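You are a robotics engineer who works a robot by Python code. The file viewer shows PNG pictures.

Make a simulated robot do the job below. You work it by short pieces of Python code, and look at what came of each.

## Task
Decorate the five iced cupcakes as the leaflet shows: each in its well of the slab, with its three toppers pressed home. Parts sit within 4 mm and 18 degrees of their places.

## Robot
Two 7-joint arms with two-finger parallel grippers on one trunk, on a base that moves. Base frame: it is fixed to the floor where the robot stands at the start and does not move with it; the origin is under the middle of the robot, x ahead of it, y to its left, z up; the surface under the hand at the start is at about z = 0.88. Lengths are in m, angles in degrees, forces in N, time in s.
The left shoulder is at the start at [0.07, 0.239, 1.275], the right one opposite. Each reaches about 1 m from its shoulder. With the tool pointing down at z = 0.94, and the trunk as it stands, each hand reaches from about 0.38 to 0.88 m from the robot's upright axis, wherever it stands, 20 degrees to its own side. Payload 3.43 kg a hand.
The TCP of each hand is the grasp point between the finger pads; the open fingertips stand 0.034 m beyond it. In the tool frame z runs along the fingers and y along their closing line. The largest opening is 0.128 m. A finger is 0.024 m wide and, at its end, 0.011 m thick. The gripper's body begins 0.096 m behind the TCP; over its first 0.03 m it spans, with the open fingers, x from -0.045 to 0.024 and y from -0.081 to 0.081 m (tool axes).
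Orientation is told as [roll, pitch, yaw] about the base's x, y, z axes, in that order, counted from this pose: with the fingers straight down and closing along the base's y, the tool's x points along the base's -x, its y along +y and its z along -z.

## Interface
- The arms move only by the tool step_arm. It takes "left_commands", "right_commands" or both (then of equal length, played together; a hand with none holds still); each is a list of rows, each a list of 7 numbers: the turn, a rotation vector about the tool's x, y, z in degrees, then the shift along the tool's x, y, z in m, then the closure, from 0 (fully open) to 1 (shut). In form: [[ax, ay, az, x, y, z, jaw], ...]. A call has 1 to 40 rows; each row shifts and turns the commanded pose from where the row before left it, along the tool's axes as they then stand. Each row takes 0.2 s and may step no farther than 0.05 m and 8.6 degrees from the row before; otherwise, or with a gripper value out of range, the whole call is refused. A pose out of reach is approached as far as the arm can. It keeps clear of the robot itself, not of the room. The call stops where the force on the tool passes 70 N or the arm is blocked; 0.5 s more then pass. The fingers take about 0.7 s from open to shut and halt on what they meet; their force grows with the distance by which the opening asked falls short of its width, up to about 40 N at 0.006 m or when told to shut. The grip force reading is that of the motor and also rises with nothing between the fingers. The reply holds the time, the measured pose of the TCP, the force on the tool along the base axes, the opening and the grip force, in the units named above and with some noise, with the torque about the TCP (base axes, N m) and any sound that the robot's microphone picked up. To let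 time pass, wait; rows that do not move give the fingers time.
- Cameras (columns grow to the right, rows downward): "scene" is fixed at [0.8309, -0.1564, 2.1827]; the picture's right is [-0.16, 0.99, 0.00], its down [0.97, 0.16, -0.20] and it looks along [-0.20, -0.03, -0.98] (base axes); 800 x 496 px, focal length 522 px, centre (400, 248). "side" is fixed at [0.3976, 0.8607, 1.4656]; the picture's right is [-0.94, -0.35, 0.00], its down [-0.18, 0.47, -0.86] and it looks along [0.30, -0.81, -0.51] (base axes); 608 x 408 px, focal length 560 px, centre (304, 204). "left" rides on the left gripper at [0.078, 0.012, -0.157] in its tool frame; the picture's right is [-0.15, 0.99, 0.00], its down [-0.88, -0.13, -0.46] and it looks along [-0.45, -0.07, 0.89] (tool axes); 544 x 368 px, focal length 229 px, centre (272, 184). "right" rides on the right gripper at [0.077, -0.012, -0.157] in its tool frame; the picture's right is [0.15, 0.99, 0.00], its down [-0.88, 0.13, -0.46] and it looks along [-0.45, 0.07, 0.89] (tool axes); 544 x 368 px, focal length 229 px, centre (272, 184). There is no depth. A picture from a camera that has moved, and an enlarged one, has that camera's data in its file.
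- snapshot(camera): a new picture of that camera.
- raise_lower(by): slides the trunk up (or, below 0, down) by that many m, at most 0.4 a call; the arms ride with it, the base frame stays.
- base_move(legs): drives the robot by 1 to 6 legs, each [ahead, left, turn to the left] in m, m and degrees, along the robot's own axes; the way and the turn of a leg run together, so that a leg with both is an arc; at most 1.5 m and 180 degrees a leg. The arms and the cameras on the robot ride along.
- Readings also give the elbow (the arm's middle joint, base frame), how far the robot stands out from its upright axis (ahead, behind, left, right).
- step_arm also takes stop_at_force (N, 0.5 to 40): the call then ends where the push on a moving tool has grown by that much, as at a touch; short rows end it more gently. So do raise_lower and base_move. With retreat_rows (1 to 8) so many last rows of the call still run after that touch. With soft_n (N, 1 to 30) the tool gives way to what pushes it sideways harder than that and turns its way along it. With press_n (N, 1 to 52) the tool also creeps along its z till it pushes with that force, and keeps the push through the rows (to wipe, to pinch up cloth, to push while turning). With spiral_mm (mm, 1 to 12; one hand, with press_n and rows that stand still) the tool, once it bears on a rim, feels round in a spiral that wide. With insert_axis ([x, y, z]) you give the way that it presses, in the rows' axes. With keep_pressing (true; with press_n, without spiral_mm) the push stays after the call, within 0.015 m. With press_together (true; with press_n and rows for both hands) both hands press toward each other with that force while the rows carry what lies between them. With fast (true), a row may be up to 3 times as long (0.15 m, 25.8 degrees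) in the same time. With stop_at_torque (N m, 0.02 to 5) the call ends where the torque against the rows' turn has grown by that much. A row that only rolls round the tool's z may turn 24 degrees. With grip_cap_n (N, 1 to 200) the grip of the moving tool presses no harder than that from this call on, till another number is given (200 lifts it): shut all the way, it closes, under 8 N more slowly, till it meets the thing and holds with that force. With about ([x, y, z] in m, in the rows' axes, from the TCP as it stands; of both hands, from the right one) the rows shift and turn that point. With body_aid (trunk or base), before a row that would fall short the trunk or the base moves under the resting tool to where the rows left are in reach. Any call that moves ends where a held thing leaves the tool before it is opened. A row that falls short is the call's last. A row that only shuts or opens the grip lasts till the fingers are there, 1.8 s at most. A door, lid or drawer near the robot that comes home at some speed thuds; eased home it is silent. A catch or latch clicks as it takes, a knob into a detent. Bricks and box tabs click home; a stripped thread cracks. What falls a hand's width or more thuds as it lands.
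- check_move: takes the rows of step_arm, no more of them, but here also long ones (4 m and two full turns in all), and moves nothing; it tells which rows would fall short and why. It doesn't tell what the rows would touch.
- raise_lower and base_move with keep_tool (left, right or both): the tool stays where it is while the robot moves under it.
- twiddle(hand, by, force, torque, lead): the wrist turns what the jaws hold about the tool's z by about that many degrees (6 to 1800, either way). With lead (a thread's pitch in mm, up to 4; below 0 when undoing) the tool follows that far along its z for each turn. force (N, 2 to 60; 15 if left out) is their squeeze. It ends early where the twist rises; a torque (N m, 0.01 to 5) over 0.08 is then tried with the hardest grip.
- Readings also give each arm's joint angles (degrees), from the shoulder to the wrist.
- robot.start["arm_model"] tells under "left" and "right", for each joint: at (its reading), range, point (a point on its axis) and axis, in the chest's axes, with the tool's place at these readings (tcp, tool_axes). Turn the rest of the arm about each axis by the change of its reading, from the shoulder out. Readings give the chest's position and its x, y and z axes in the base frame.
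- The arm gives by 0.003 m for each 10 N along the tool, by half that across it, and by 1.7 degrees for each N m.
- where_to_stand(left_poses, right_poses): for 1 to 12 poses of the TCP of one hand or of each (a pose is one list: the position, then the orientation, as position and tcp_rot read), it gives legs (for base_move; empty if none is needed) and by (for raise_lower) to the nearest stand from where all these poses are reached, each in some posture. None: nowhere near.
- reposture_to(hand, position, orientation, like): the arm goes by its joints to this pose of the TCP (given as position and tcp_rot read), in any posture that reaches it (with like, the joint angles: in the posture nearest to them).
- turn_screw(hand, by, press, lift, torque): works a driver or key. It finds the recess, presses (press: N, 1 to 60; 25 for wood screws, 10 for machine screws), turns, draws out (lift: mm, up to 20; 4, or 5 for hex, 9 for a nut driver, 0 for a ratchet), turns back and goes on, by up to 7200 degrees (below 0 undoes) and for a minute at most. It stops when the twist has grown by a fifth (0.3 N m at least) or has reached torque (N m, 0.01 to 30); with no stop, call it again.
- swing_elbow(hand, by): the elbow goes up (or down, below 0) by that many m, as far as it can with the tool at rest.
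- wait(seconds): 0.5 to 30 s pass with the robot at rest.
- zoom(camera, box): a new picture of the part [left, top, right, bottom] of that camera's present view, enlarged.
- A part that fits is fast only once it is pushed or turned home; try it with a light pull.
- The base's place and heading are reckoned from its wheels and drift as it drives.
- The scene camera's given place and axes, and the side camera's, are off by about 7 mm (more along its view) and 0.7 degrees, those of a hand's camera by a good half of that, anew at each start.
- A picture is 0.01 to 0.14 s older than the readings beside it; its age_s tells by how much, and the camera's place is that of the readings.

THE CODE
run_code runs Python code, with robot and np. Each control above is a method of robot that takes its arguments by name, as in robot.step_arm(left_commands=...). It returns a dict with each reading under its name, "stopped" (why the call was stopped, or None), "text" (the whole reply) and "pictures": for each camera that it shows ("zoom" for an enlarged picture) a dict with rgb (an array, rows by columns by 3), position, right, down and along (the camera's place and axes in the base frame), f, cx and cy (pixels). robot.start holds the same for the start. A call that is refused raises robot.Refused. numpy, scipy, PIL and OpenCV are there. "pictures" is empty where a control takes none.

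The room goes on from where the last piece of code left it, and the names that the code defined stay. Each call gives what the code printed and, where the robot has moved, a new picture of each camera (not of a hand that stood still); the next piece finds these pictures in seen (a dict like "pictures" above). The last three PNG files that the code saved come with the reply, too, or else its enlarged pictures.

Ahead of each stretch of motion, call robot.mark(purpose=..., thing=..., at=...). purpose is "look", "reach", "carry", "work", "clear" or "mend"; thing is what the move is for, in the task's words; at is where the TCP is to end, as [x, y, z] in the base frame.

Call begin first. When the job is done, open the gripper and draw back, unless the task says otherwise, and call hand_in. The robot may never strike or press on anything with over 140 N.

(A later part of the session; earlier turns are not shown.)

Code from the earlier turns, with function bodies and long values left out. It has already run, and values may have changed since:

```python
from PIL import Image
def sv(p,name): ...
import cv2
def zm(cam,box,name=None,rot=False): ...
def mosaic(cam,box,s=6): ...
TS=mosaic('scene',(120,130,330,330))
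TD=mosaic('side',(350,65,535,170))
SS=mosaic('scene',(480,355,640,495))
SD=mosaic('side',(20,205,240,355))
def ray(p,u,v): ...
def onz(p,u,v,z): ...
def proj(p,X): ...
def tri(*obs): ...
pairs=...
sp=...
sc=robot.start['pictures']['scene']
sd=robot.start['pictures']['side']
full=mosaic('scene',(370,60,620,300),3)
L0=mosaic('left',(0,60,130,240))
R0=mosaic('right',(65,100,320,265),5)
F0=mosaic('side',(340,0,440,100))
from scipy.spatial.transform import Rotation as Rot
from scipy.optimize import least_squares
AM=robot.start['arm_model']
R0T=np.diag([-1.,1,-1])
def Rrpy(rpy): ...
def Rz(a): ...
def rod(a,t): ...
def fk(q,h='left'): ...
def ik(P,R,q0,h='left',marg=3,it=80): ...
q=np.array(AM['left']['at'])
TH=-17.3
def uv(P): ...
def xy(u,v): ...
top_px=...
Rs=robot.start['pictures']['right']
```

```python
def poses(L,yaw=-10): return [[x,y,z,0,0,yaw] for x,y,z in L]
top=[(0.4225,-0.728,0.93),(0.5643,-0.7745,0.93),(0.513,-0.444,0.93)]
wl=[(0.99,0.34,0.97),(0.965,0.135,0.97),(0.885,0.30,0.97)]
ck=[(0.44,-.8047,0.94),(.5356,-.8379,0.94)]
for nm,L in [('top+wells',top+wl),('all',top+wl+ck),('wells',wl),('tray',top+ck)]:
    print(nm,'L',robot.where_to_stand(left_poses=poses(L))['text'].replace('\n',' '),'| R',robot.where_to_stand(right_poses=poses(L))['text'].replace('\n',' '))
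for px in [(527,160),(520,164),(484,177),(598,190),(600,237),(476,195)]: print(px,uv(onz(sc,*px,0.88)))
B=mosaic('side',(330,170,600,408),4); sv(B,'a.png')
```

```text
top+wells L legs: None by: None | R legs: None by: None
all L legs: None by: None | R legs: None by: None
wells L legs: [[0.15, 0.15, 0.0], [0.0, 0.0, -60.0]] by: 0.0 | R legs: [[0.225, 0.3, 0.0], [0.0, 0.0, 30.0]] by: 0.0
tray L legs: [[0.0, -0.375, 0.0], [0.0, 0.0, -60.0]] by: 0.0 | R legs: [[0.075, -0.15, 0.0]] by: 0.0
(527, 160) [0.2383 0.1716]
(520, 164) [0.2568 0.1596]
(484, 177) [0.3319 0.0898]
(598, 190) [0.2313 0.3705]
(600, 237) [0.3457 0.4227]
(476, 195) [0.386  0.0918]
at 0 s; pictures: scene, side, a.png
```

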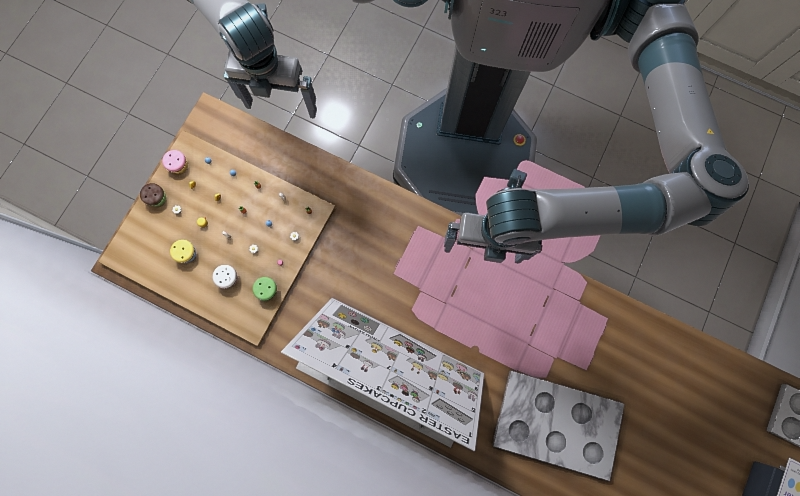

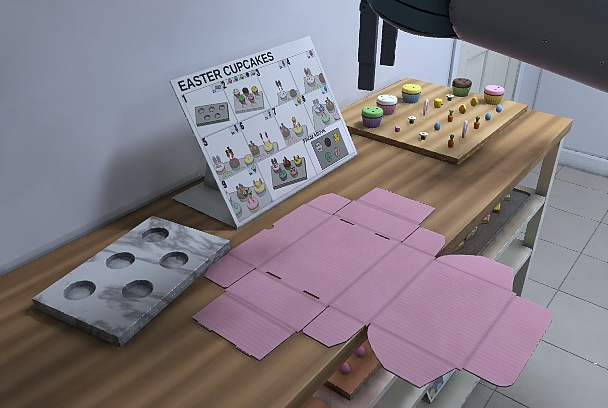

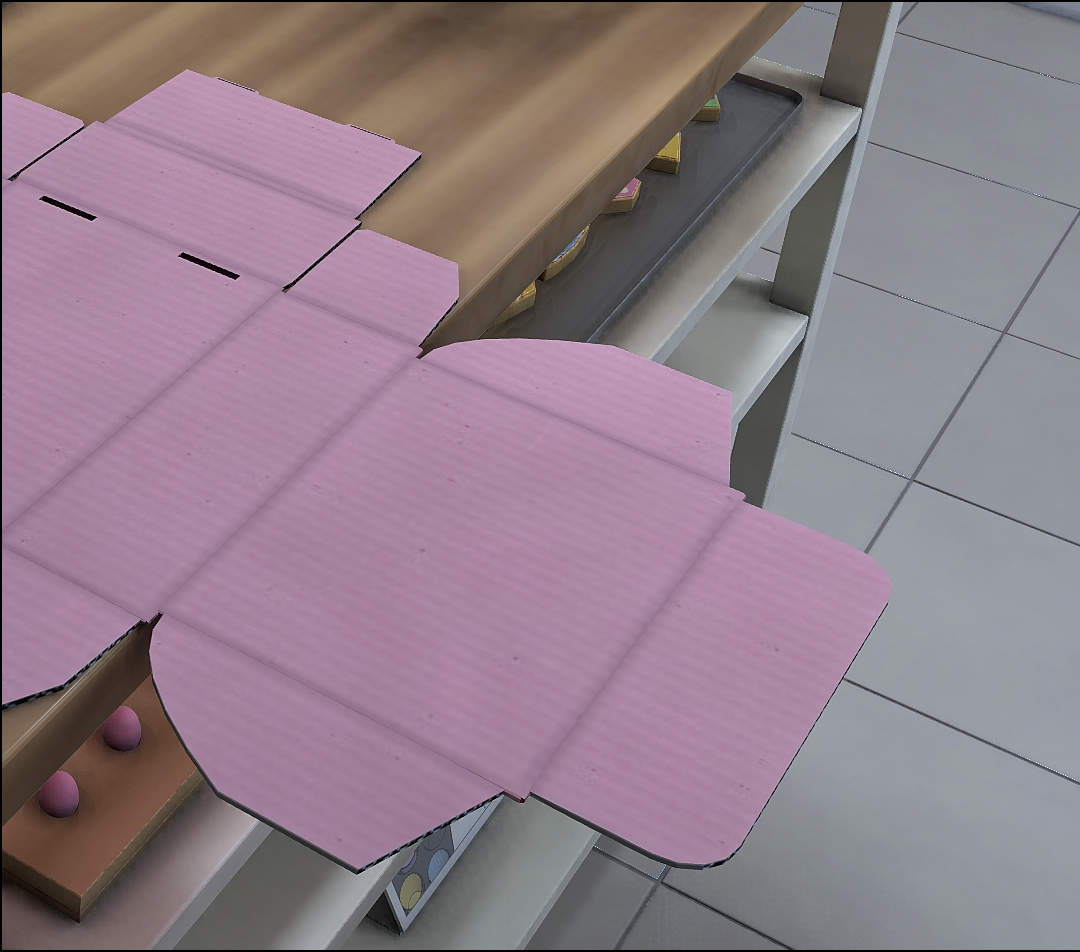

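```python
R1=mosaic('right',(180,0,544,220),3); sv(R1,'a.png')
for px in [(700,40),(795,100),(690,5),(800,215),(750,350)]: print(px,uv(onz(sc,*px,0.0)))
C1=mosaic('scene',(400,0,700,160),4); sv(C1,'b.png')
print(uv(R1['position']))
```

```text
(700, 40) [-1.0687  0.7026]
(795, 100) [-0.9752  1.1918]
(690, 5) [-1.2214  0.5972]
(800, 215) [-0.4659  1.3789]
(750, 350) [0.178  1.3728]
[ 0.4058 -0.388 ]
at 0 s; pictures: a.png, b.png
```

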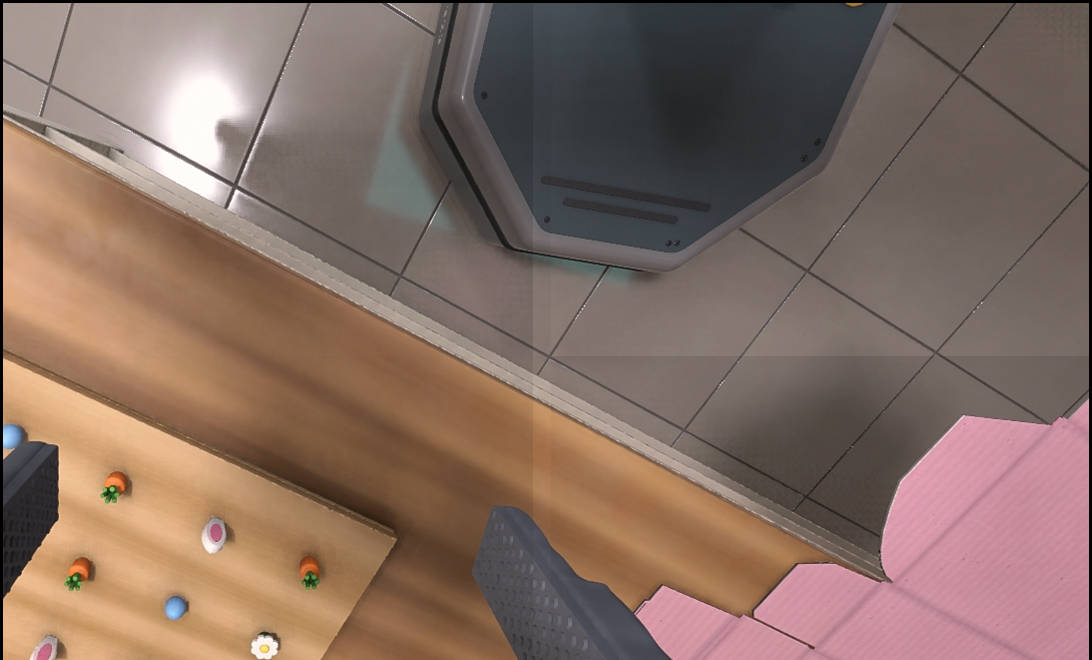

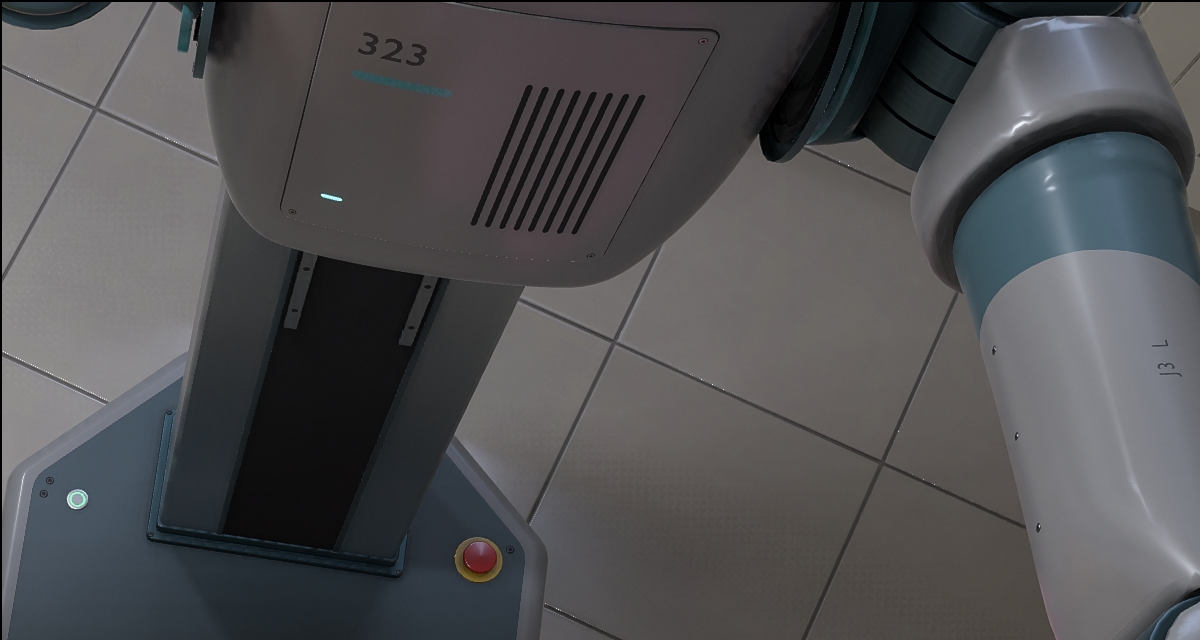

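```python
for px in [(505,250),(672,271),(830,168),(420,112),(436,108)]:
    print(px,[onz(R1,*px,z)[:2] for z in (0.1,0.18)])
for px in [(400,303),(400,322),(700,462),(700,480)]:
    print(px,[round(uv(onz(R1,*px,z))[0],3) for z in (0.1,0.2,0.5,0.875)])
def chestpose(u0,v0,h,zc=1.2736):
    p=xy(u0,v0); Rb=Rz(TH+h); return np.r_[p,0]+Rb@np.array([0.004,-0.0035,zc]),Rb
def tryik(stand,P,yaw,q0):
    c,Rb=chestpose(*stand)
    return ik(Rb.T@(np.array(P)-c),Rb.T@Rrpy([0,0,yaw]),q0)
q0=np.array(AM['left']['at'])
def P3(u,v,z): return np.r_[xy(u,v),z]
for stand,L in [((0.10,-0.10,-60),[('pink',.659,-.6375,.935,-17),('brown',.76,-.641,.935,-35),('yel',.852,-.495,.935,-40),('wy',.871,.428,.935,-7),('wp',.785,.457,.935,-7),('wg',.769,.545,.935,-7)]),
                ((0.10,0.03,-60),[('white',.861,-.371,.935,-40),('ear2',.77,-.423,.935,-100),('ww',.85,.615,.98,-97),('ww',.85,.615,.98,83),('wb',.87,.516,.98,-7),('ww',.839,.604,.935,10)])]:
    print(stand)
    for n,u,v,z,yaw in L:
        qs=np.array([90,20,-60,50,-100,90,-100.]) if v<0 else np.array([60,110,-30,45,-90,100,0.])
        q,e=tryik(stand,P3(u,v,z),yaw,qs); print(n,q.round(0),round(e,4))
print('start',q0)
```

```text
(505, 250) [array([ 0.2883, -0.1012]), array([ 0.2873, -0.1261])]
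(672, 271) [array([0.2788, 0.1876]), array([0.2784, 0.1442])]
(830, 168) [array([0.0976, 0.3747]), array([0.1088, 0.3193])]
(420, 112) [array([ 0.119, -0.288]), array([ 0.1288, -0.301 ])]
(436, 108) [array([ 0.1104, -0.2649]), array([ 0.1207, -0.2794])]
(400, 303) [np.float64(0.454), np.float64(0.45), np.float64(0.438), np.float64(0.424)]
(400, 322) [np.float64(0.481), np.float64(0.475), np.float64(0.457), np.float64(0.434)]
(700, 462) [np.float64(0.455), np.float64(0.451), np.float64(0.439), np.float64(0.424)]
(700, 480) [np.float64(0.483), np.float64(0.477), np.float64(0.459), np.float64(0.435)]
(0.1, -0.1, -60)
pink [  73.   25.  -72.   65. -109.   93.  -83.] 0.0
brown [  76.   22.  -72.   42. -108.   89. -120.] 0.0
yel [  71.   44.  -69.   62. -106.   90. -127.] 0.0
wy [ 100.  130. -105.   60.  -96.   80. -169.] 0.0562
wp [ 100.  142. -101.   72. -100.   83. -169.] 0.0625
wg [  94.  144. -103.   63.  -98.   76. -169.] 0.1344
(0.1, 0.03, -60)
white [  72.   43.  -69.   58. -106.   90. -129.] 0.0001
ear2 [  83.   41.  -94.   71.  -94.   80. -169.] 0.0264
ww [100. 126. -95.  44. -96.  88.  79.] 0.0
ww [ 100.  126.  -95.   44.  -97.   88. -101.] 0.0
wb [  98.  129.  -97.   66.  -95.   87. -169.] 0.0153
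ww [  99.  129. -105.   51.  -90.   80. -169.] 0.0043
start [ 106.     11.96  -84.98   85.05  -75.05   99.34 -104.99]
at 0 s; pictures: none, as the robot has not moved
```

```python
G1=mosaic('scene',(430,155,570,280),6); sv(G1,'a.png')
G2=mosaic('scene',(200,0,340,125),6); sv(G2,'b.png')
W1=mosaic('side',(0,120,260,330),4); sv(W1,'c.png')
```

```text
at 0 s; pictures: a.png, b.png, c.png
```

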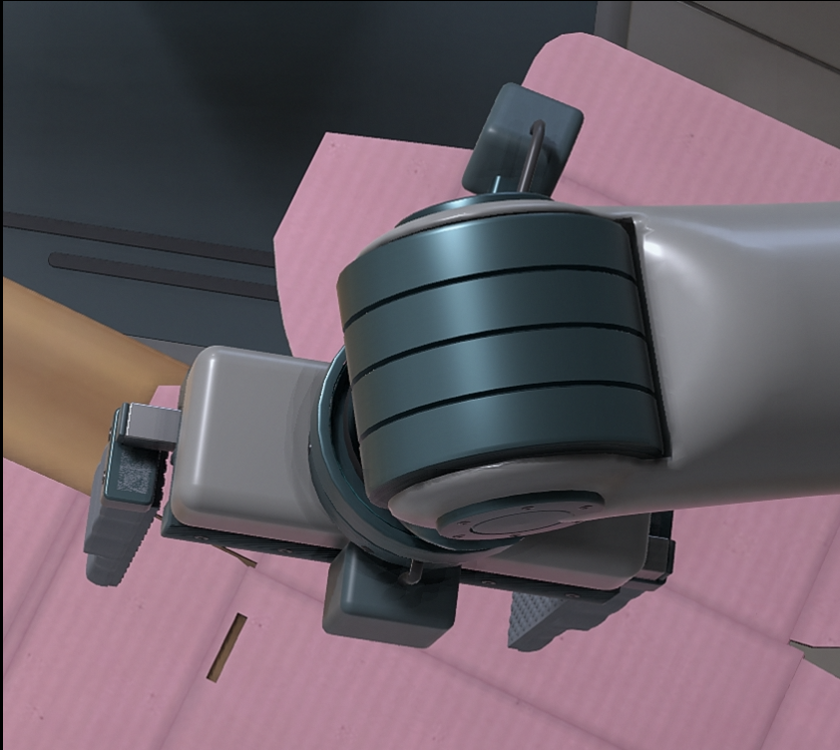

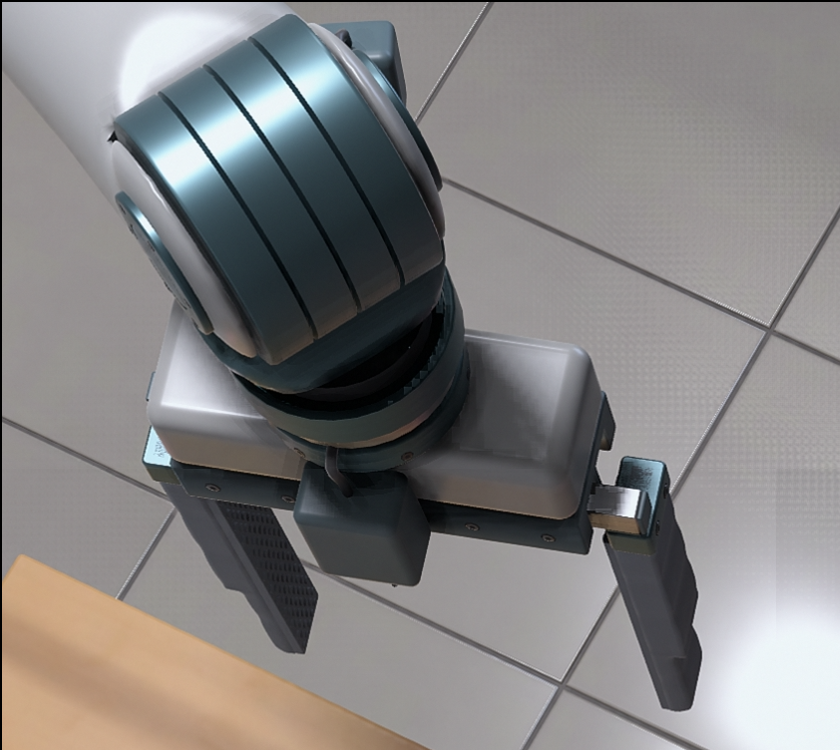

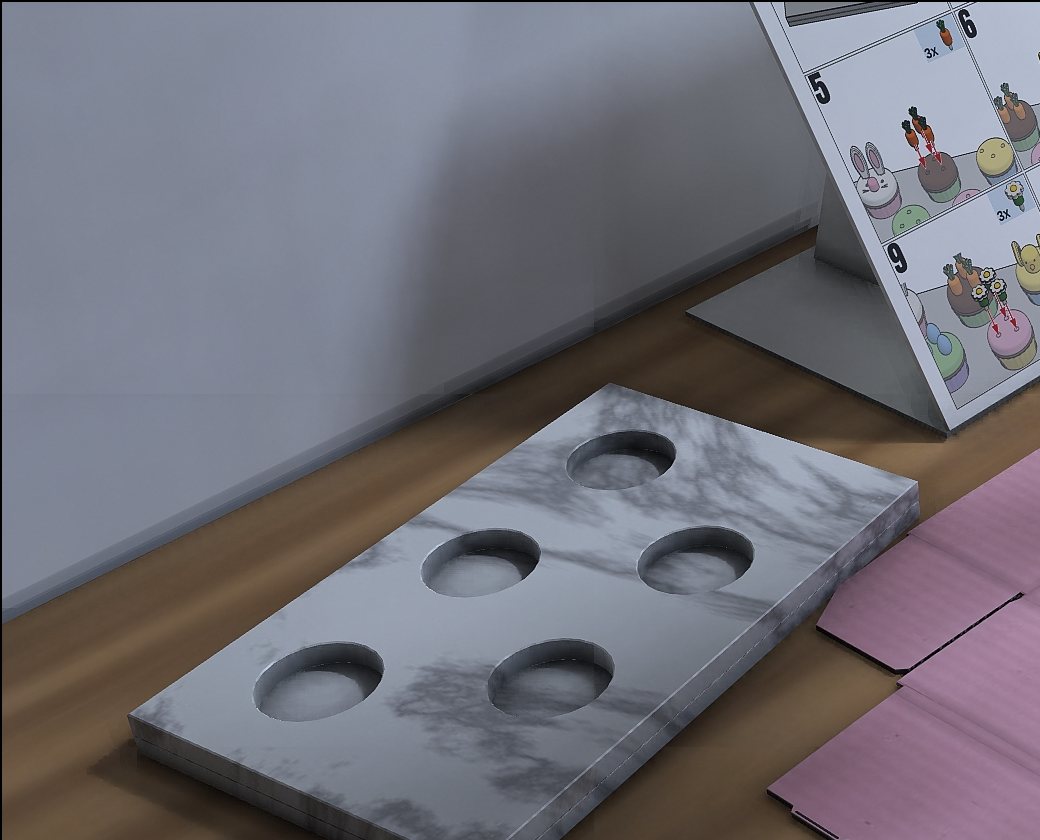

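```python
Pl=np.array(robot.start['left_position'])
for nm,px,z in [('cam far',(512,84),1.40),('cam far',(583,112),1.40),('box',(328,635),1.335),('box',(445,645),1.335),('body',(175,520),1.345),('body',(645,585),1.345),('body',(205,347),1.36),('rack',(110,440),1.315),('rack',(672,560),1.315)]:
    print(nm,px,R0T@(onz(G1,*px,z)-Pl))
print('wall floor',[uv(onz(sc,*p,0.0)) for p in [(0,205),(100,243),(0,215)]],[uv(onz(sc,*p,0.875)) for p in [(0,205),(100,246),(0,215)]])
print('wall side',[uv(onz(W1,*p,0.872)) for p in [(0,622),(0,600),(800,232),(800,212)]])
# bundle adjustment
obs=[]
for k,(a,b) in pairs.items(): obs+= [('scene',TS,k,a),('side',TD,k,b)]
for k,(a,b) in sp.items(): obs+= [('scene',SS,k,a),('side',SD,k,b)]
for k,a in {'w1':(61.5,841.5),'w2':(120,823),'w3':(124,879.5),'g1':(346,823),'g2':(413,825.5),'g3':(400.5,872.5),'f2':(162,587),'f3':(331,415)}.items(): obs.append(('left',L0,k,a))
for k,a in {'pink1':(122.5,171),'pink2':(192,199),'pink3':(151,235),'br1':(93.5,390),'br2':(151,429.5),'br3':(98,441.5),'f2':(805,641),'f3':(1016,581)}.items(): obs.append(('right',R0,k,a))
obs+=[('side',TD,'tc1',(651,565)),('left',L0,'tc1',(446,48)),('right',R0,'tc1',(1231,386)),('side',TD,'tc2',(1069,240))]
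L1=mosaic('left',(180,10,480,260),4); sv(L1,'a.png')
S2=mosaic('scene',(380,200,620,390),5); sv(S2,'b.png')
D2=mosaic('side',(180,175,460,370),4); sv(D2,'c.png')
```

```text
cam far (512, 84) [ 0.0821 -0.0059 -0.1803]
cam far (583, 112) [ 0.0774  0.0134 -0.1803]
box (328, 635) [-0.0586 -0.026  -0.1153]
box (445, 645) [-0.0562  0.0061 -0.1153]
body (175, 520) [-0.0357 -0.0728 -0.1253]
body (645, 585) [-0.033   0.0561 -0.1253]
body (205, 347) [ 0.0098 -0.0726 -0.1403]
rack (110, 440) [-0.0086 -0.0919 -0.0953]
rack (672, 560) [-0.0175  0.0699 -0.0953]
wall floor [array([ 1.0454, -1.7417]), array([ 0.9933, -1.2604]), array([ 1.0825, -1.7154])] [array([ 0.963 , -1.0043]), array([ 0.9384, -0.7116]), array([ 0.9852, -0.9886])]
wall side [array([1.0086, 0.6561]), array([1.0239, 0.6483]), array([1.0043, 0.1967]), array([1.0227, 0.1796])]
at 0 s; pictures: a.png, b.png, c.png
```

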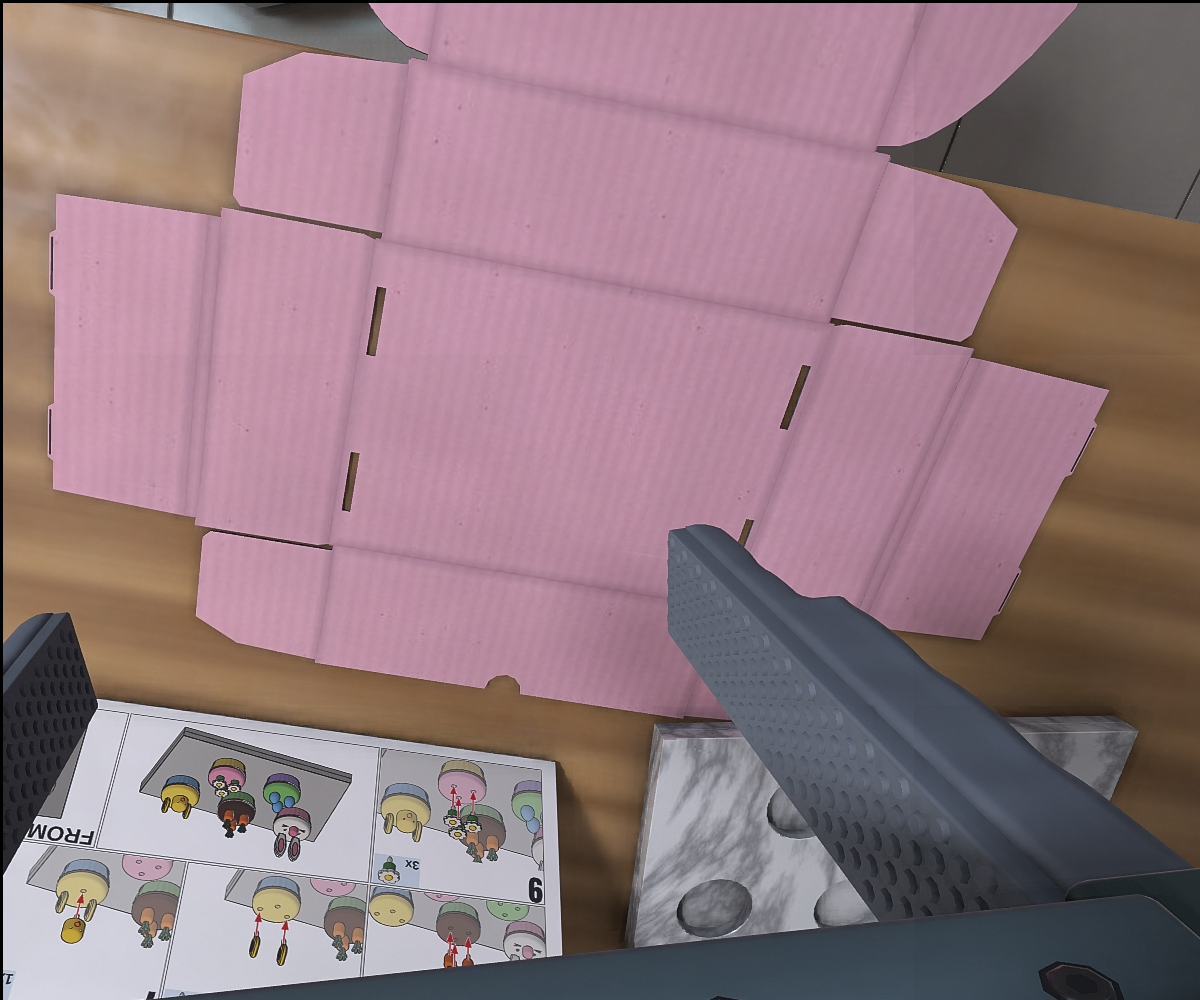

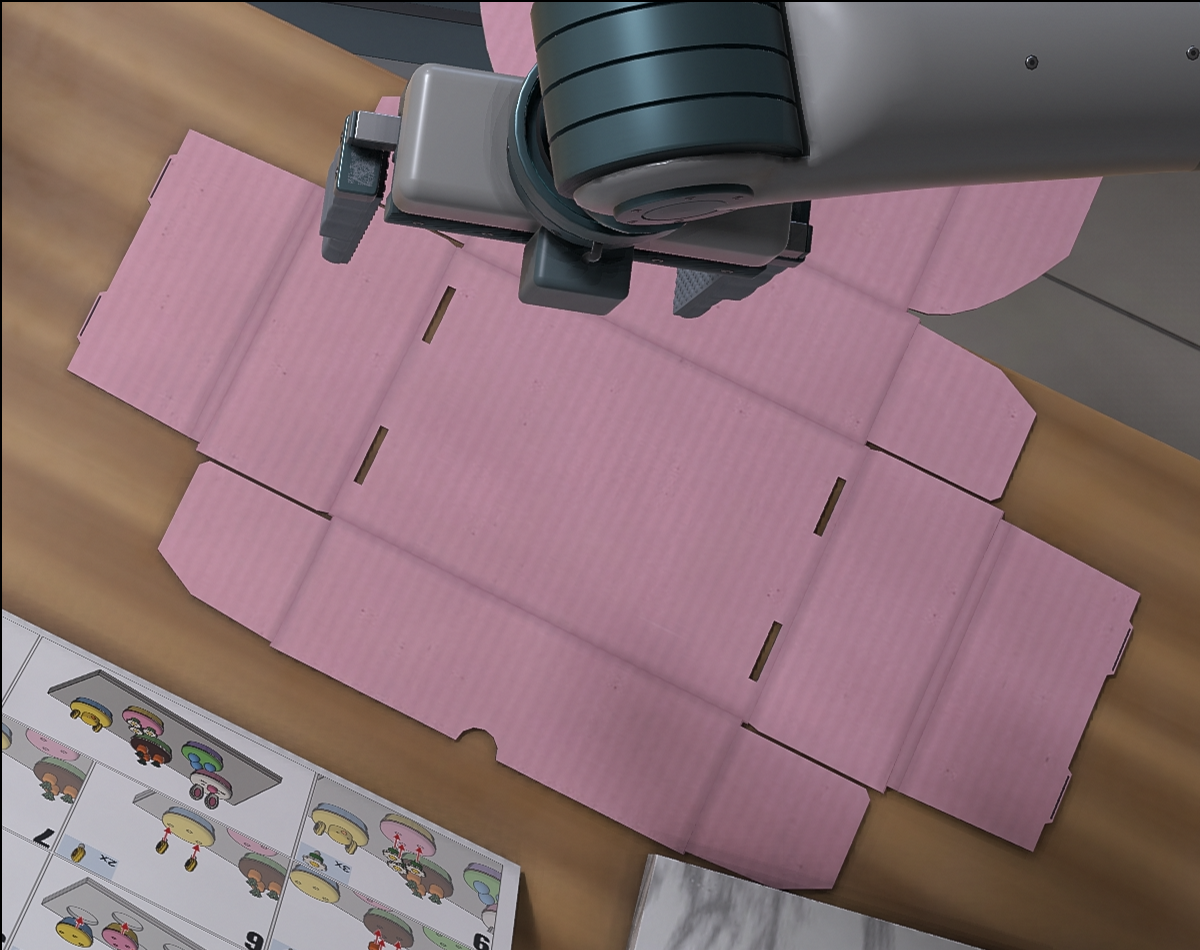

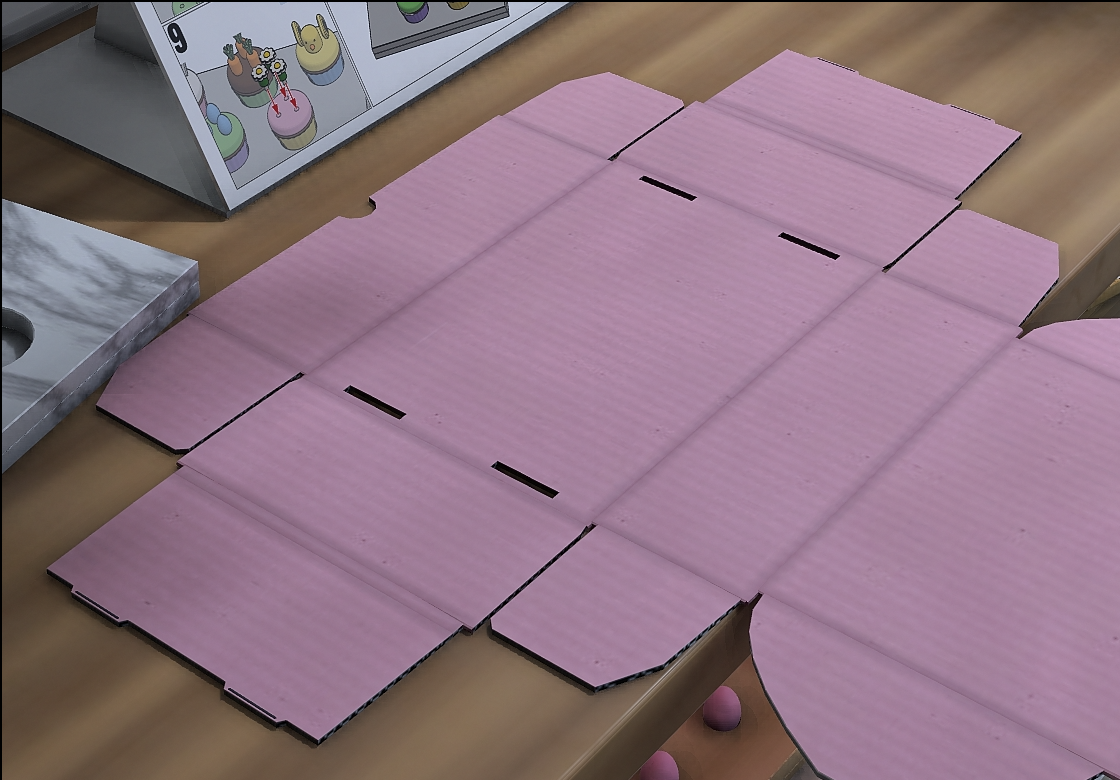

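```python
bx={'b1':((57,194),(190.5,129),(1021,132)),'b2':((53.5,489),(67.5,369.5),(787,50)),'b3':((1109,390),(1140,594),(317,740)),'b4':((981,639.5),(1033,851),(47,570)),
's1':((376.5,321),(439,315),(809,246)),'s2':((351,481.5),(371.5,455),(668,188)),'s3':((795,397),(830,506.5),(525,479)),'b5':((1017.5,229),(1036,413),(594,686)),'b6':((196,615),(158.5,548),(609,72))}
for k,(a,b,c) in bx.items(): obs+=[('left',L1,k,a),('scene',S2,k,b),('side',D2,k,c)]
obs+=[('left',L1,'c_nr',(661,739)),('left',L1,'c_nl',(1138,731)),('left',L1,'wy',(714.5,908))]
obs=[o for o in obs if o[2] not in('tc2',)]
cams=['scene','side','left','right']
def corr(p,c):
    # c: rotvec (camera axes), shift (camera axes)
    M=np.stack([p['right'],p['down'],p['along']],1); M2=M@Rot.from_rotvec(c[:3]).as_matrix()
    d=dict(p); d.update(right=M2[:,0],down=M2[:,1],along=M2[:,2],position=np.array(p['position'])+M@c[3:6]); return d
names=sorted({o[2] for o in obs})
X0=np.array([tri(*[(o[1],*o[3]) for o in obs if o[2]==n])[0] for n in names])
sig={'scene':np.r_[[np.radians(.45)]*3,.005,.005,.008],'side':np.r_[[np.radians(.45)]*3,.005,.005,.008],'left':np.r_[[np.radians(.27)]*3,.003,.003,.004],'right':np.r_[[np.radians(.27)]*3,.003,.003,.004]}
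grp=[[n for n in names if n[:-1] in('pink','br','y','w','g') and n[-1] in '123'],['c_nr','c_nl','c_fl','c_fr','wp','wg','wy','wb','ww'],list(bx),['f1','f2','f3']]
def res(x):
    C=dict(zip(cams,x[:24].reshape(4,6))); X=dict(zip(names,x[24:].reshape(-1,3))); r=[]
    for c,p,n,a in obs: r+=list((proj(corr(p,C[c]),X[n])-a)/1.0)
    for c in cams: r+=list(C[c]/sig[c])
    for g in grp:
        z=np.array([X[n][2] for n in g]); r+=list((z-z.mean())/0.0004)
    return np.array(r)
s=least_squares(res,np.r_[np.zeros(24),X0.ravel()],x_scale=1e-3,loss='soft_l1')
CC=dict(zip(cams,s.x[:24].reshape(4,6))); XX=dict(zip(names,s.x[24:].reshape(-1,3)))
cov=np.linalg.inv(s.jac.T@s.jac); sd_=np.sqrt(np.diag(cov))
for i,c in enumerate(cams): print(c,np.degrees(CC[c][:3]),CC[c][3:]*1e3,'+-',np.degrees(sd_[6*i:6*i+3]),sd_[6*i+3:6*i+6]*1e3)
r=res(s.x)[:2*len(obs)].reshape(-1,2); print('rms',r.std(),[(o[0],o[2],e.round(1)) for o,e in zip(obs,r) if np.abs(e).max()>2])
for n in names: print(n,XX[n],uv(XX[n]))
print(sd_[24:27])
```

```text
scene [0.2288 0.8041 0.1856] [-4.2938 -3.4117 -7.171 ] +- [0.1387 0.1229 0.1676] [3.4382 3.6446 6.0264]
side [-0.1245 -0.0209 -0.23  ] [ 2.4435 -1.9548 -4.7626] +- [0.0702 0.1506 0.1081] [3.8296 3.5374 5.9234]
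left [-0.0082 -0.0067 -0.2482] [-0.1068  0.3549  7.6101] +- [0.1288 0.0973 0.1543] [2.3203 2.2246 3.2684]
right [0.1619 0.0964 0.1998] [1.9689 0.3564 0.7026] +- [0.236  0.2135 0.1908] [3.1284 2.5686 3.2952]
rms 0.6142385686346082 [('right', 'tc1', array([-0. ,  7.7]))]
b1 [ 0.4909 -0.1498  0.8823] [0.5132 0.003 ]
b2 [ 0.6247 -0.1926  0.882 ] [0.6537 0.0019]
b3 [0.6523 0.3558 0.882 ] [0.517  0.5336]
b4 [0.7859 0.3131 0.8819] [0.6573 0.5327]
b5 [0.5697 0.2965 0.8822] [0.4558 0.4525]
b6 [ 0.7067 -0.1335  0.8822] [0.7145 0.0828]
beak [ 0.5604 -0.6834  0.9095] [ 0.7383 -0.4858]
br1 [ 0.516  -0.8253  0.941 ] [ 0.7381 -0.6345]
br2 [ 0.5307 -0.8065  0.9411] [ 0.7465 -0.6122]
br3 [ 0.5396 -0.8286  0.9411] [ 0.7616 -0.6306]
c_fl [1.0279 0.3808 0.8989] [0.8682 0.6692]
c_fr [0.9934 0.1054 0.8991] [0.9171 0.396 ]
c_nl [0.8508 0.4027 0.8989] [0.6926 0.6375]
c_nr [0.8168 0.1258 0.8983] [0.7425 0.363 ]
f1 [ 0.553  -0.7586  0.9133] [ 0.7536 -0.5598]
f2 [ 0.6217 -0.5461  0.9132] [ 0.7559 -0.3365]
f3 [ 0.5736 -0.4523  0.9132] [ 0.6822 -0.2613]
g1 [ 0.7082 -0.5036  0.941 ] [ 0.826  -0.2703]
g2 [ 0.7126 -0.4803  0.941 ] [ 0.8232 -0.2467]
g3 [ 0.7308 -0.4957  0.9411] [ 0.8451 -0.256 ]
pink1 [ 0.424  -0.7958  0.941 ] [ 0.6415 -0.6337]
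pink2 [ 0.431 -0.773  0.941] [ 0.6414 -0.6099]
pink3 [ 0.4473 -0.7904  0.941 ] [ 0.6621 -0.6217]
s1 [ 0.5668 -0.0098  0.882 ] [0.5441 0.1592]
s2 [ 0.6436 -0.0343  0.8821] [0.6247 0.1586]
s3 [0.633  0.1973 0.8821] [0.5457 0.3767]
tc1 [ 0.4751 -0.3706  0.8949] [ 0.5638 -0.2126]
w1 [ 0.7007 -0.6105  0.9411] [ 0.8506 -0.3745]
w2 [ 0.6966 -0.5846  0.9411] [ 0.8389 -0.351 ]
w3 [ 0.7189 -0.5985  0.9411] [ 0.8643 -0.3576]
wb [0.9619 0.2489 0.8987] [0.8444 0.5237]
wg [0.8884 0.303  0.8987] [0.7581 0.5535]
wp [0.8773 0.2143 0.8987] [0.7739 0.4655]
ww [0.973  0.3378 0.8986] [0.8285 0.6119]
wy [0.9509 0.1601 0.8988] [0.8603 0.4356]
y1 [ 0.6526 -0.7276  0.9411] [ 0.8395 -0.5006]
y2 [ 0.6532 -0.7059  0.941 ] [ 0.8335 -0.4798]
y3 [ 0.6745 -0.7024  0.9411] [ 0.8528 -0.47  ]
[0.0025 0.0024 0.0042]
at 0 s; pictures: none, as the robot has not moved
```

```python
from scipy.interpolate import CubicSpline, PchipInterpolator
ST=dict(robot.start)
def Ryaw(y): return Rz(y)@R0T
def yaw_of(R): M=R@R0T; return np.degrees(np.arctan2(M[1,0],M[0,0]))
def rows_from(P0,Rc,poses_,jaws):
    rows=[];p=np.array(P0,float);R=Rc.copy()
    for (P,Rn),j in zip(poses_,jaws):
        rows.append([*np.degrees(Rot.from_matrix(R.T@Rn).as_rotvec()),*(R.T@(np.array(P)-p)),float(j)]); p=np.array(P,float);R=Rn
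    return [[float(a) for a in r] for r in rows]
def virt(stand,P,yaw):
    # pose that has the same relation to the robot now as (P,yaw) has at the stand
    u0,v0,h=stand; Rb=Rz(TH+h); return Rb.T@(np.array(P)-np.r_[xy(u0,v0),0]), Ryaw(yaw-(TH+h))
def chk(stand,wps,start=None):
    L=[];
    for a,b in zip([None]+wps[:-1],wps):
        L.append(virt(stand,P3(*b[:3]),b[3]))
    rows=rows_from(ST['left_position'],Rrpy(ST['left_tcp_rot']),L,[0.4]*len(L))
    return robot.check_move(left_commands=rows)
A=(0.09,-0.118,-55)
r=chk(A,[(0.5,-0.62,1.15,20),(0.648,-0.622,1.05,120),(0.648,-0.622,1.02,164),(0.648,-0.622,0.95,164),(0.648,-0.622,1.05,164),(0.65,0,1.08,168),(0.70,0.3,1.08,173),(0.774,0.4655,1.03,173),(0.774,0.4655,0.945,173),(0.86,0.4356,1.03,173),(0.86,0.4356,0.945,173),(0.86,0.4356,1.05,173),(0.70,0.3,1.08,173),(0.65,0,1.08,168),(0.749,-0.626,1.05,143),(0.749,-0.626,0.95,143)])
print(r)
Bs=(0.09,0.022,-55)
r=chk(Bs,[(0.5,-0.42,1.15,20),(0.85,-0.36,1.05,124),(0.85,-0.36,0.95,124),(0.85,-0.36,1.05,124),(0.68,0,1.08,150),(0.70,0.3,1.08,173),(0.8285,0.612,1.03,173),(0.8285,0.612,0.945,173),(0.84,0.623,1.0,83),(0.84,0.623,1.0,173),(0.84,0.623,1.0,263),(0.70,0.3,1.08,263),(0.65,0,1.08,253),(0.756,-0.412,1.05,253),(0.756,-0.412,0.94,253)])
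print(r)
```

```text
{'stopped': None, 'text': 'every row is in reach', 'every row is in reach': '', 'pictures': {}}
{'stopped': None, 'text': 'left hand would fall short: row 14, 15 (row 14: joint 2, 7 at its end (1 is at the shoulder); short by 0.249 m and 1.0 degrees; another posture of the arm reaches the last pose; with body_aid the robot looks for a place from which the rows are in reach)', 'left hand would fall short': 'row 14, 15 (row 14: joint 2, 7 at its end (1 is at the shoulder); short by 0.249 m and 1.0 degrees; another posture of the arm reaches the last pose; with body_aid the robot looks for a place from which the rows are in reach)', 'pictures': {}}
at 0 s; pictures: scene, side
```

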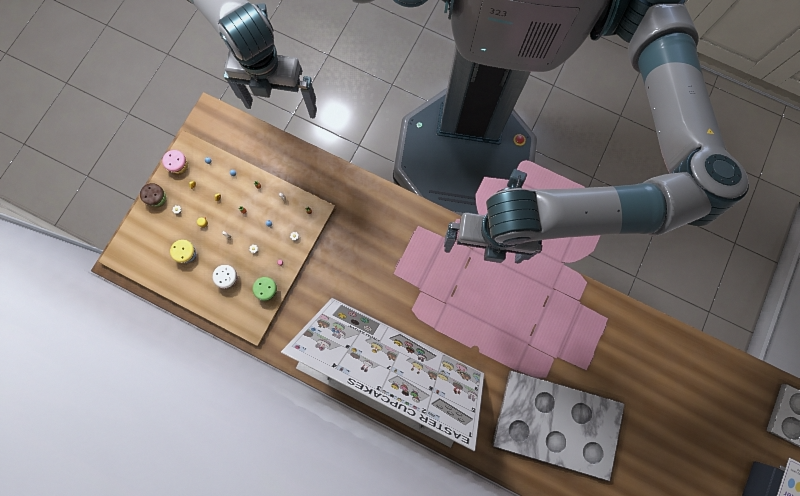

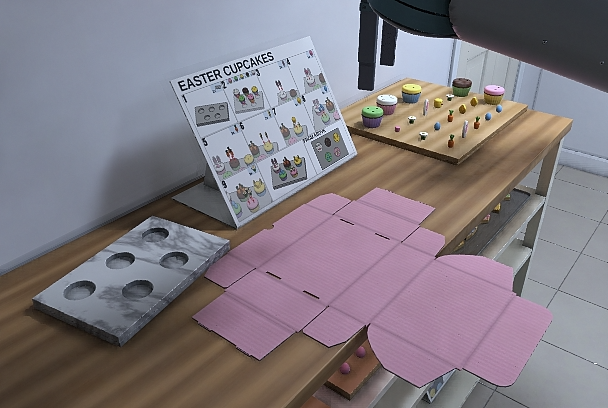

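```python
T={'brownC':[(0.749,-0.626,1.03,143),(0.749,-0.626,0.95,143)],'yelC':[(0.84,-0.485,1.03,140),(0.84,-0.485,0.95,140)],'fl1':[(0.754,-0.56,1.03,163),(0.754,-0.56,0.93,163)],
'ears':[(0.65,0,1.08,120),(0.7,0.3,1.08,100),(0.842,0.623,1.07,83),(0.842,0.623,0.98,83)],'whiteW':[(0.65,0,1.08,160),(0.7,0.3,1.08,170),(0.8285,0.612,1.03,173),(0.8285,0.612,0.945,173)],
'brownW':[(0.65,0,1.08,160),(0.7,0.3,1.08,170),(0.86,0.524,1.05,173),(0.844,0.524,0.945,173)],'greenW':[(0.65,0,1.08,160),(0.7,0.3,1.08,170),(0.77,0.565,1.05,173),(0.758,0.5535,0.945,173)]}
for u0 in (0.09,0.105):
  for v0 in (-0.13,-0.10,-0.07,-0.04,-0.02,0.0,0.02):
    out=[]
    for n,w in T.items():
        t=chk((u0,v0,-55),[(0.5,-0.45,1.15,20),(0.6,-0.4,1.1,120)]+w)['text']
        if 'every row' not in t:
            import re; m=re.search(r'short by ([\d.]+)',t); out.append(n+':'+(m.group(1) if m else t[:60]))
    print(u0,v0,out)
```

```text
0.09 -0.13 ['ears:0.085', 'whiteW:0.067', 'brownW:0.018']
0.09 -0.1 ['ears:0.061', 'whiteW:0.044']
0.09 -0.07 ['ears:0.037', 'whiteW:0.019']
0.09 -0.04 ['brownC:0.019', 'ears:0.012']
0.09 -0.02 ['brownC:0.037']
0.09 0.0 ['brownC:0.055', 'fl1:0.049']
0.09 0.02 ['brownC:0.073', 'yelC:0.01', 'fl1:0.018']
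0.105 -0.13 ['ears:0.154', 'whiteW:0.154', 'brownW:0.154', 'greenW:0.154']
0.105 -0.1 ['ears:0.091', 'whiteW:0.091', 'brownW:0.091', 'greenW:0.091']
0.105 -0.07 ['ears:0.027', 'whiteW:0.009']
0.105 -0.04 ['brownC:0.011', 'ears:0.035']
0.105 -0.02 ['brownC:0.029']
0.105 0.0 ['brownC:0.047']
0.105 0.02 ['brownC:0.065', 'yelC:0.02', 'fl1:0.009']
at 0 s; pictures: scene, side
```

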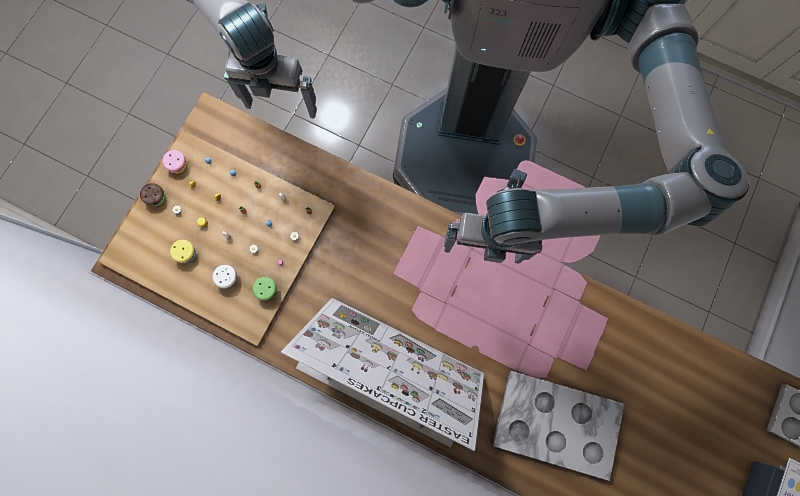

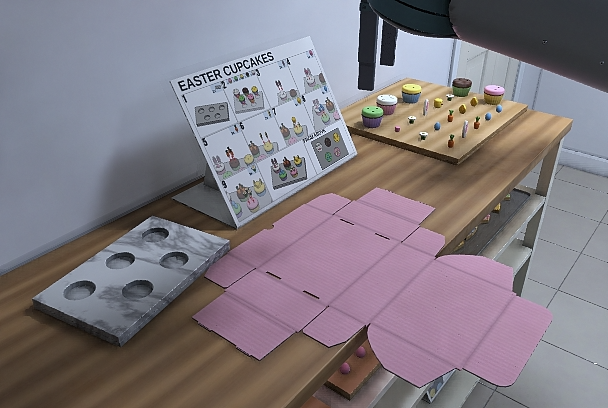

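```python
print(chk((0.105,-0.13,-55),[(0.5,-0.45,1.15,20),(0.6,-0.4,1.1,120)]+T['greenW'])['text'])
print(chk((0.09,0.0,-55),[(0.5,-0.45,1.15,20),(0.6,-0.4,1.1,120)]+T['fl1'])['text'])
def loop(pick,place,yp,yw,um=0.75):
    return [(*pick,1.03,yp),(*pick,0.94,yp),(*pick,1.03,yp),(um,-0.1,1.10,(2*yp+yw)/3),(um,0.25,1.10,(yp+2*yw)/3),(*place,1.05,yw),(*place,0.96,yw),(*place,1.05,yw),(um,0.25,1.10,(yp+2*yw)/3),(um,-0.1,1.10,(2*yp+yw)/3)]
for h in (-40,-45,-50,-55):
  for u0 in (0.10,):
    for v0,L in ((-0.10,[((.648,-.622),(.774,.4655),164,173),((.749,-.626),(.844,.524),143,173),((.84,-.485),(.86,.4356),139,173),((.831,-.258),(.758,.5535),170,173)]),
             (-0.01,[((.85,-.36),(.8285,.612),124,173),((.756,-.412),(.842,.623),73,83),((.606,-.34),(.842,.623),60,83),((.68,-.56),(.87,.42),163,173),((.606,-.56),(.77,.56),163,173),((.754,-.56),(.78,.47),163,173)])):
        out=[]
        for l in L:
            t=chk((u0,v0,h),[(0.55,-0.5,1.15,20)]+loop(*l))['text']
            out.append('ok' if 'every row' in t else re.search(r'\(row.*?short by [\d.]+',t).group(0)[:70])
        print(h,u0,v0,out)
```

```text
left hand would fall short: row 3 (row 3: joint 4 at its end (1 is at the shoulder); short by 0.154 m and 15.0 degrees; another posture of the arm reaches the last pose; with body_aid the robot looks for a place from which the rows are in reach)
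left hand would fall short: row 4 (row 4: the arm is stretched; short by 0.049 m and 0.0 degrees; the last pose is in reach with the trunk moved by -0.1 m; with body_aid the robot looks for a place from which the rows are in reach)
-40 0.1 -0.1 ['ok', '(row 2: the arm is stretched; short by 0.035', 'ok', 'ok']
-40 0.1 -0.01 ['ok', 'ok', 'ok', '(row 2: the arm is stretched; short by 0.02', 'ok', '(row 2: the arm is stretched; short by 0.079']
-45 0.1 -0.1 ['ok', '(row 2: the arm is stretched; short by 0.008', 'ok', 'ok']
-45 0.1 -0.01 ['ok', 'ok', 'ok', 'ok', 'ok', '(row 2: the arm is stretched; short by 0.044']
-50 0.1 -0.1 ['ok', 'ok', 'ok', 'ok']
-50 0.1 -0.01 ['ok', 'ok', 'ok', 'ok', 'ok', '(row 2: the arm is stretched; short by 0.011']
-55 0.1 -0.1 ['ok', 'ok', 'ok', 'ok']
-55 0.1 -0.01 ['ok', 'ok', 'ok', 'ok', 'ok', 'ok']
at 0 s; pictures: scene, side
```

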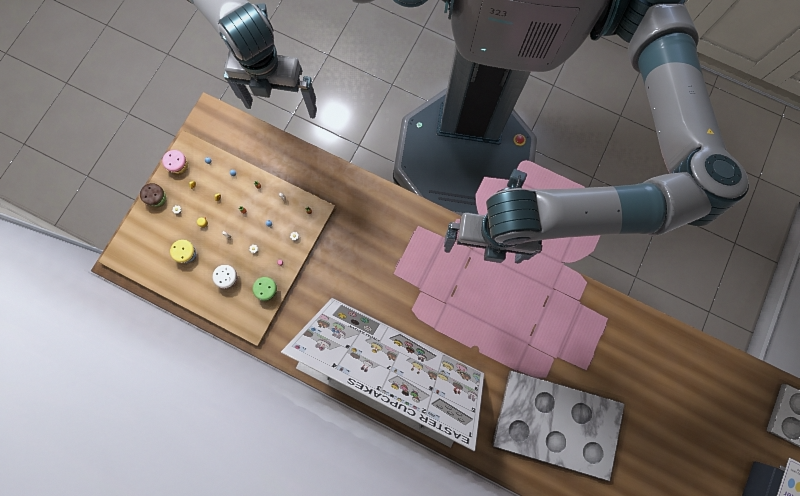

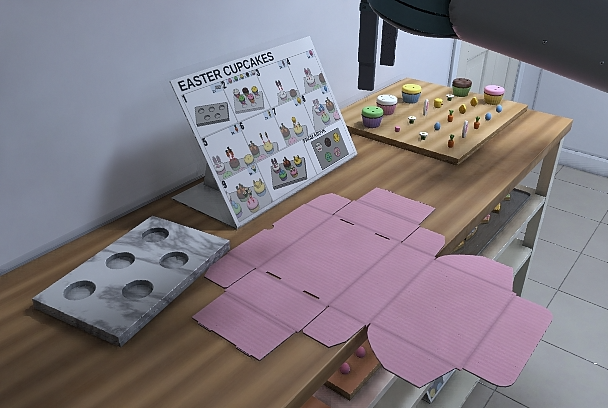

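```python
from PIL import ImageDraw
TSc=corr(TS,CC['scene']); TDc=corr(TD,CC['side'])
ZT=0.893
tp={'egg1':(529,184,.905),'egg2':(678,258,.905),'car1':(816.5,318,.928),'ear1':(975,401,.915),'car3':(1126,473,.928),'wing1':(435,328,.905),'wing2':(586,405,.905),'car2':(726.5,469.5,.928),'egg3':(894,562,.905),'fl3':(1046,635.5,.9132),'fl1':(339.5,476,.9132),'head':(488,549,.917),'ear2':(641,629,.915),'fl2':(801,712,.9132),'nose':(960,794,.903)}
TP={k:onz(TSc,*v) for k,v in tp.items()}
for k,v in TP.items(): print(k,v,uv(v))
def billboard(p,C,w=0.04,z0=-0.005,z1=0.055,s=8000,grid=True):
    # vertical plane through C, facing the camera
    d=np.array(C)-p['position']; d[2]=0; d/=np.linalg.norm(d); e=np.array([d[1],-d[0],0])
    a=np.arange(-w/2,w/2,1/s); b=np.arange(z1,z0,-1/s); Aa,Bb=np.meshgrid(a,b)
    X=np.array(C)+Aa[...,None]*e+Bb[...,None]*np.array([0,0,1.])
    q=proj(p,X).astype(np.float32)-0.5
    im=cv2.remap(p['rgb'],q[...,0],q[...,1],cv2.INTER_CUBIC)
    if grid:
        o=im.copy()
        for t in np.arange(-0.05,0.08,0.005):
            y=int(round((z1-t)*s)); x=int(round((t+w/2)*s)); c=(255,0,0) if abs(t)<1e-6 else (0,0,0)
            cv2.line(o,(0,y),(o.shape[1],y),c,1); cv2.line(o,(x,0),(x,o.shape[0]),c,1)
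        im=cv2.addWeighted(im,0.6,o,0.4,0)
    return im
ims=[billboard(TDc,[*TP[k][:2],ZT]) for k in ['egg3','car3','fl3','nose','head','wing2','ear1','ear2']]
Image.fromarray(np.vstack([np.hstack(ims[:4]),np.hstack(ims[4:])])).save('a.png')
cg=(XX['g1']+XX['g2']+XX['g3'])/3
Image.fromarray(billboard(TDc,[*cg[:2],ZT],w=0.08,z0=-0.015,z1=0.07)).save('b.png')
print(onz(TDc,651,565,0.893),onz(TDc,1069,240,0.893),tri((corr(L0,CC['left']),446,48),(TDc,651,565)))
```

```text
egg1 [ 0.4107 -0.7138  0.905 ] [ 0.6044 -0.5593]
egg2 [ 0.4334 -0.643   0.905 ] [ 0.605 -0.485]
car1 [ 0.4572 -0.5712  0.928 ] [ 0.6064 -0.4094]
ear1 [ 0.4788 -0.5016  0.915 ] [ 0.6063 -0.3365]
car3 [ 0.5031 -0.4298  0.928 ] [ 0.6081 -0.2607]
wing1 [ 0.4808 -0.7383  0.905 ] [ 0.6786 -0.5619]
wing2 [ 0.5041 -0.667   0.905 ] [ 0.6797 -0.4869]
car2 [ 0.528  -0.5941  0.928 ] [ 0.6808 -0.4102]
egg3 [ 0.551  -0.5237  0.905 ] [ 0.6818 -0.3361]
fl3 [ 0.5737 -0.4524  0.9132] [ 0.6823 -0.2613]
fl1 [ 0.5531 -0.7587  0.9132] [ 0.7537 -0.5599]
head [ 0.5749 -0.6884  0.917 ] [ 0.7536 -0.4863]
ear2 [ 0.598  -0.6186  0.915 ] [ 0.7549 -0.4128]
fl2 [ 0.6218 -0.5461  0.9132] [ 0.7561 -0.3365]
nose [ 0.6438 -0.4766  0.903 ] [ 0.7565 -0.2636]
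[ 0.4757 -0.3761  0.893 ] [ 0.3348 -0.8146  0.893 ] (array([ 0.4753, -0.3696,  0.896 ]), [9.924347813981462e-06, 9.924347814083956e-06])
at 0 s; pictures: a.png, b.png
```

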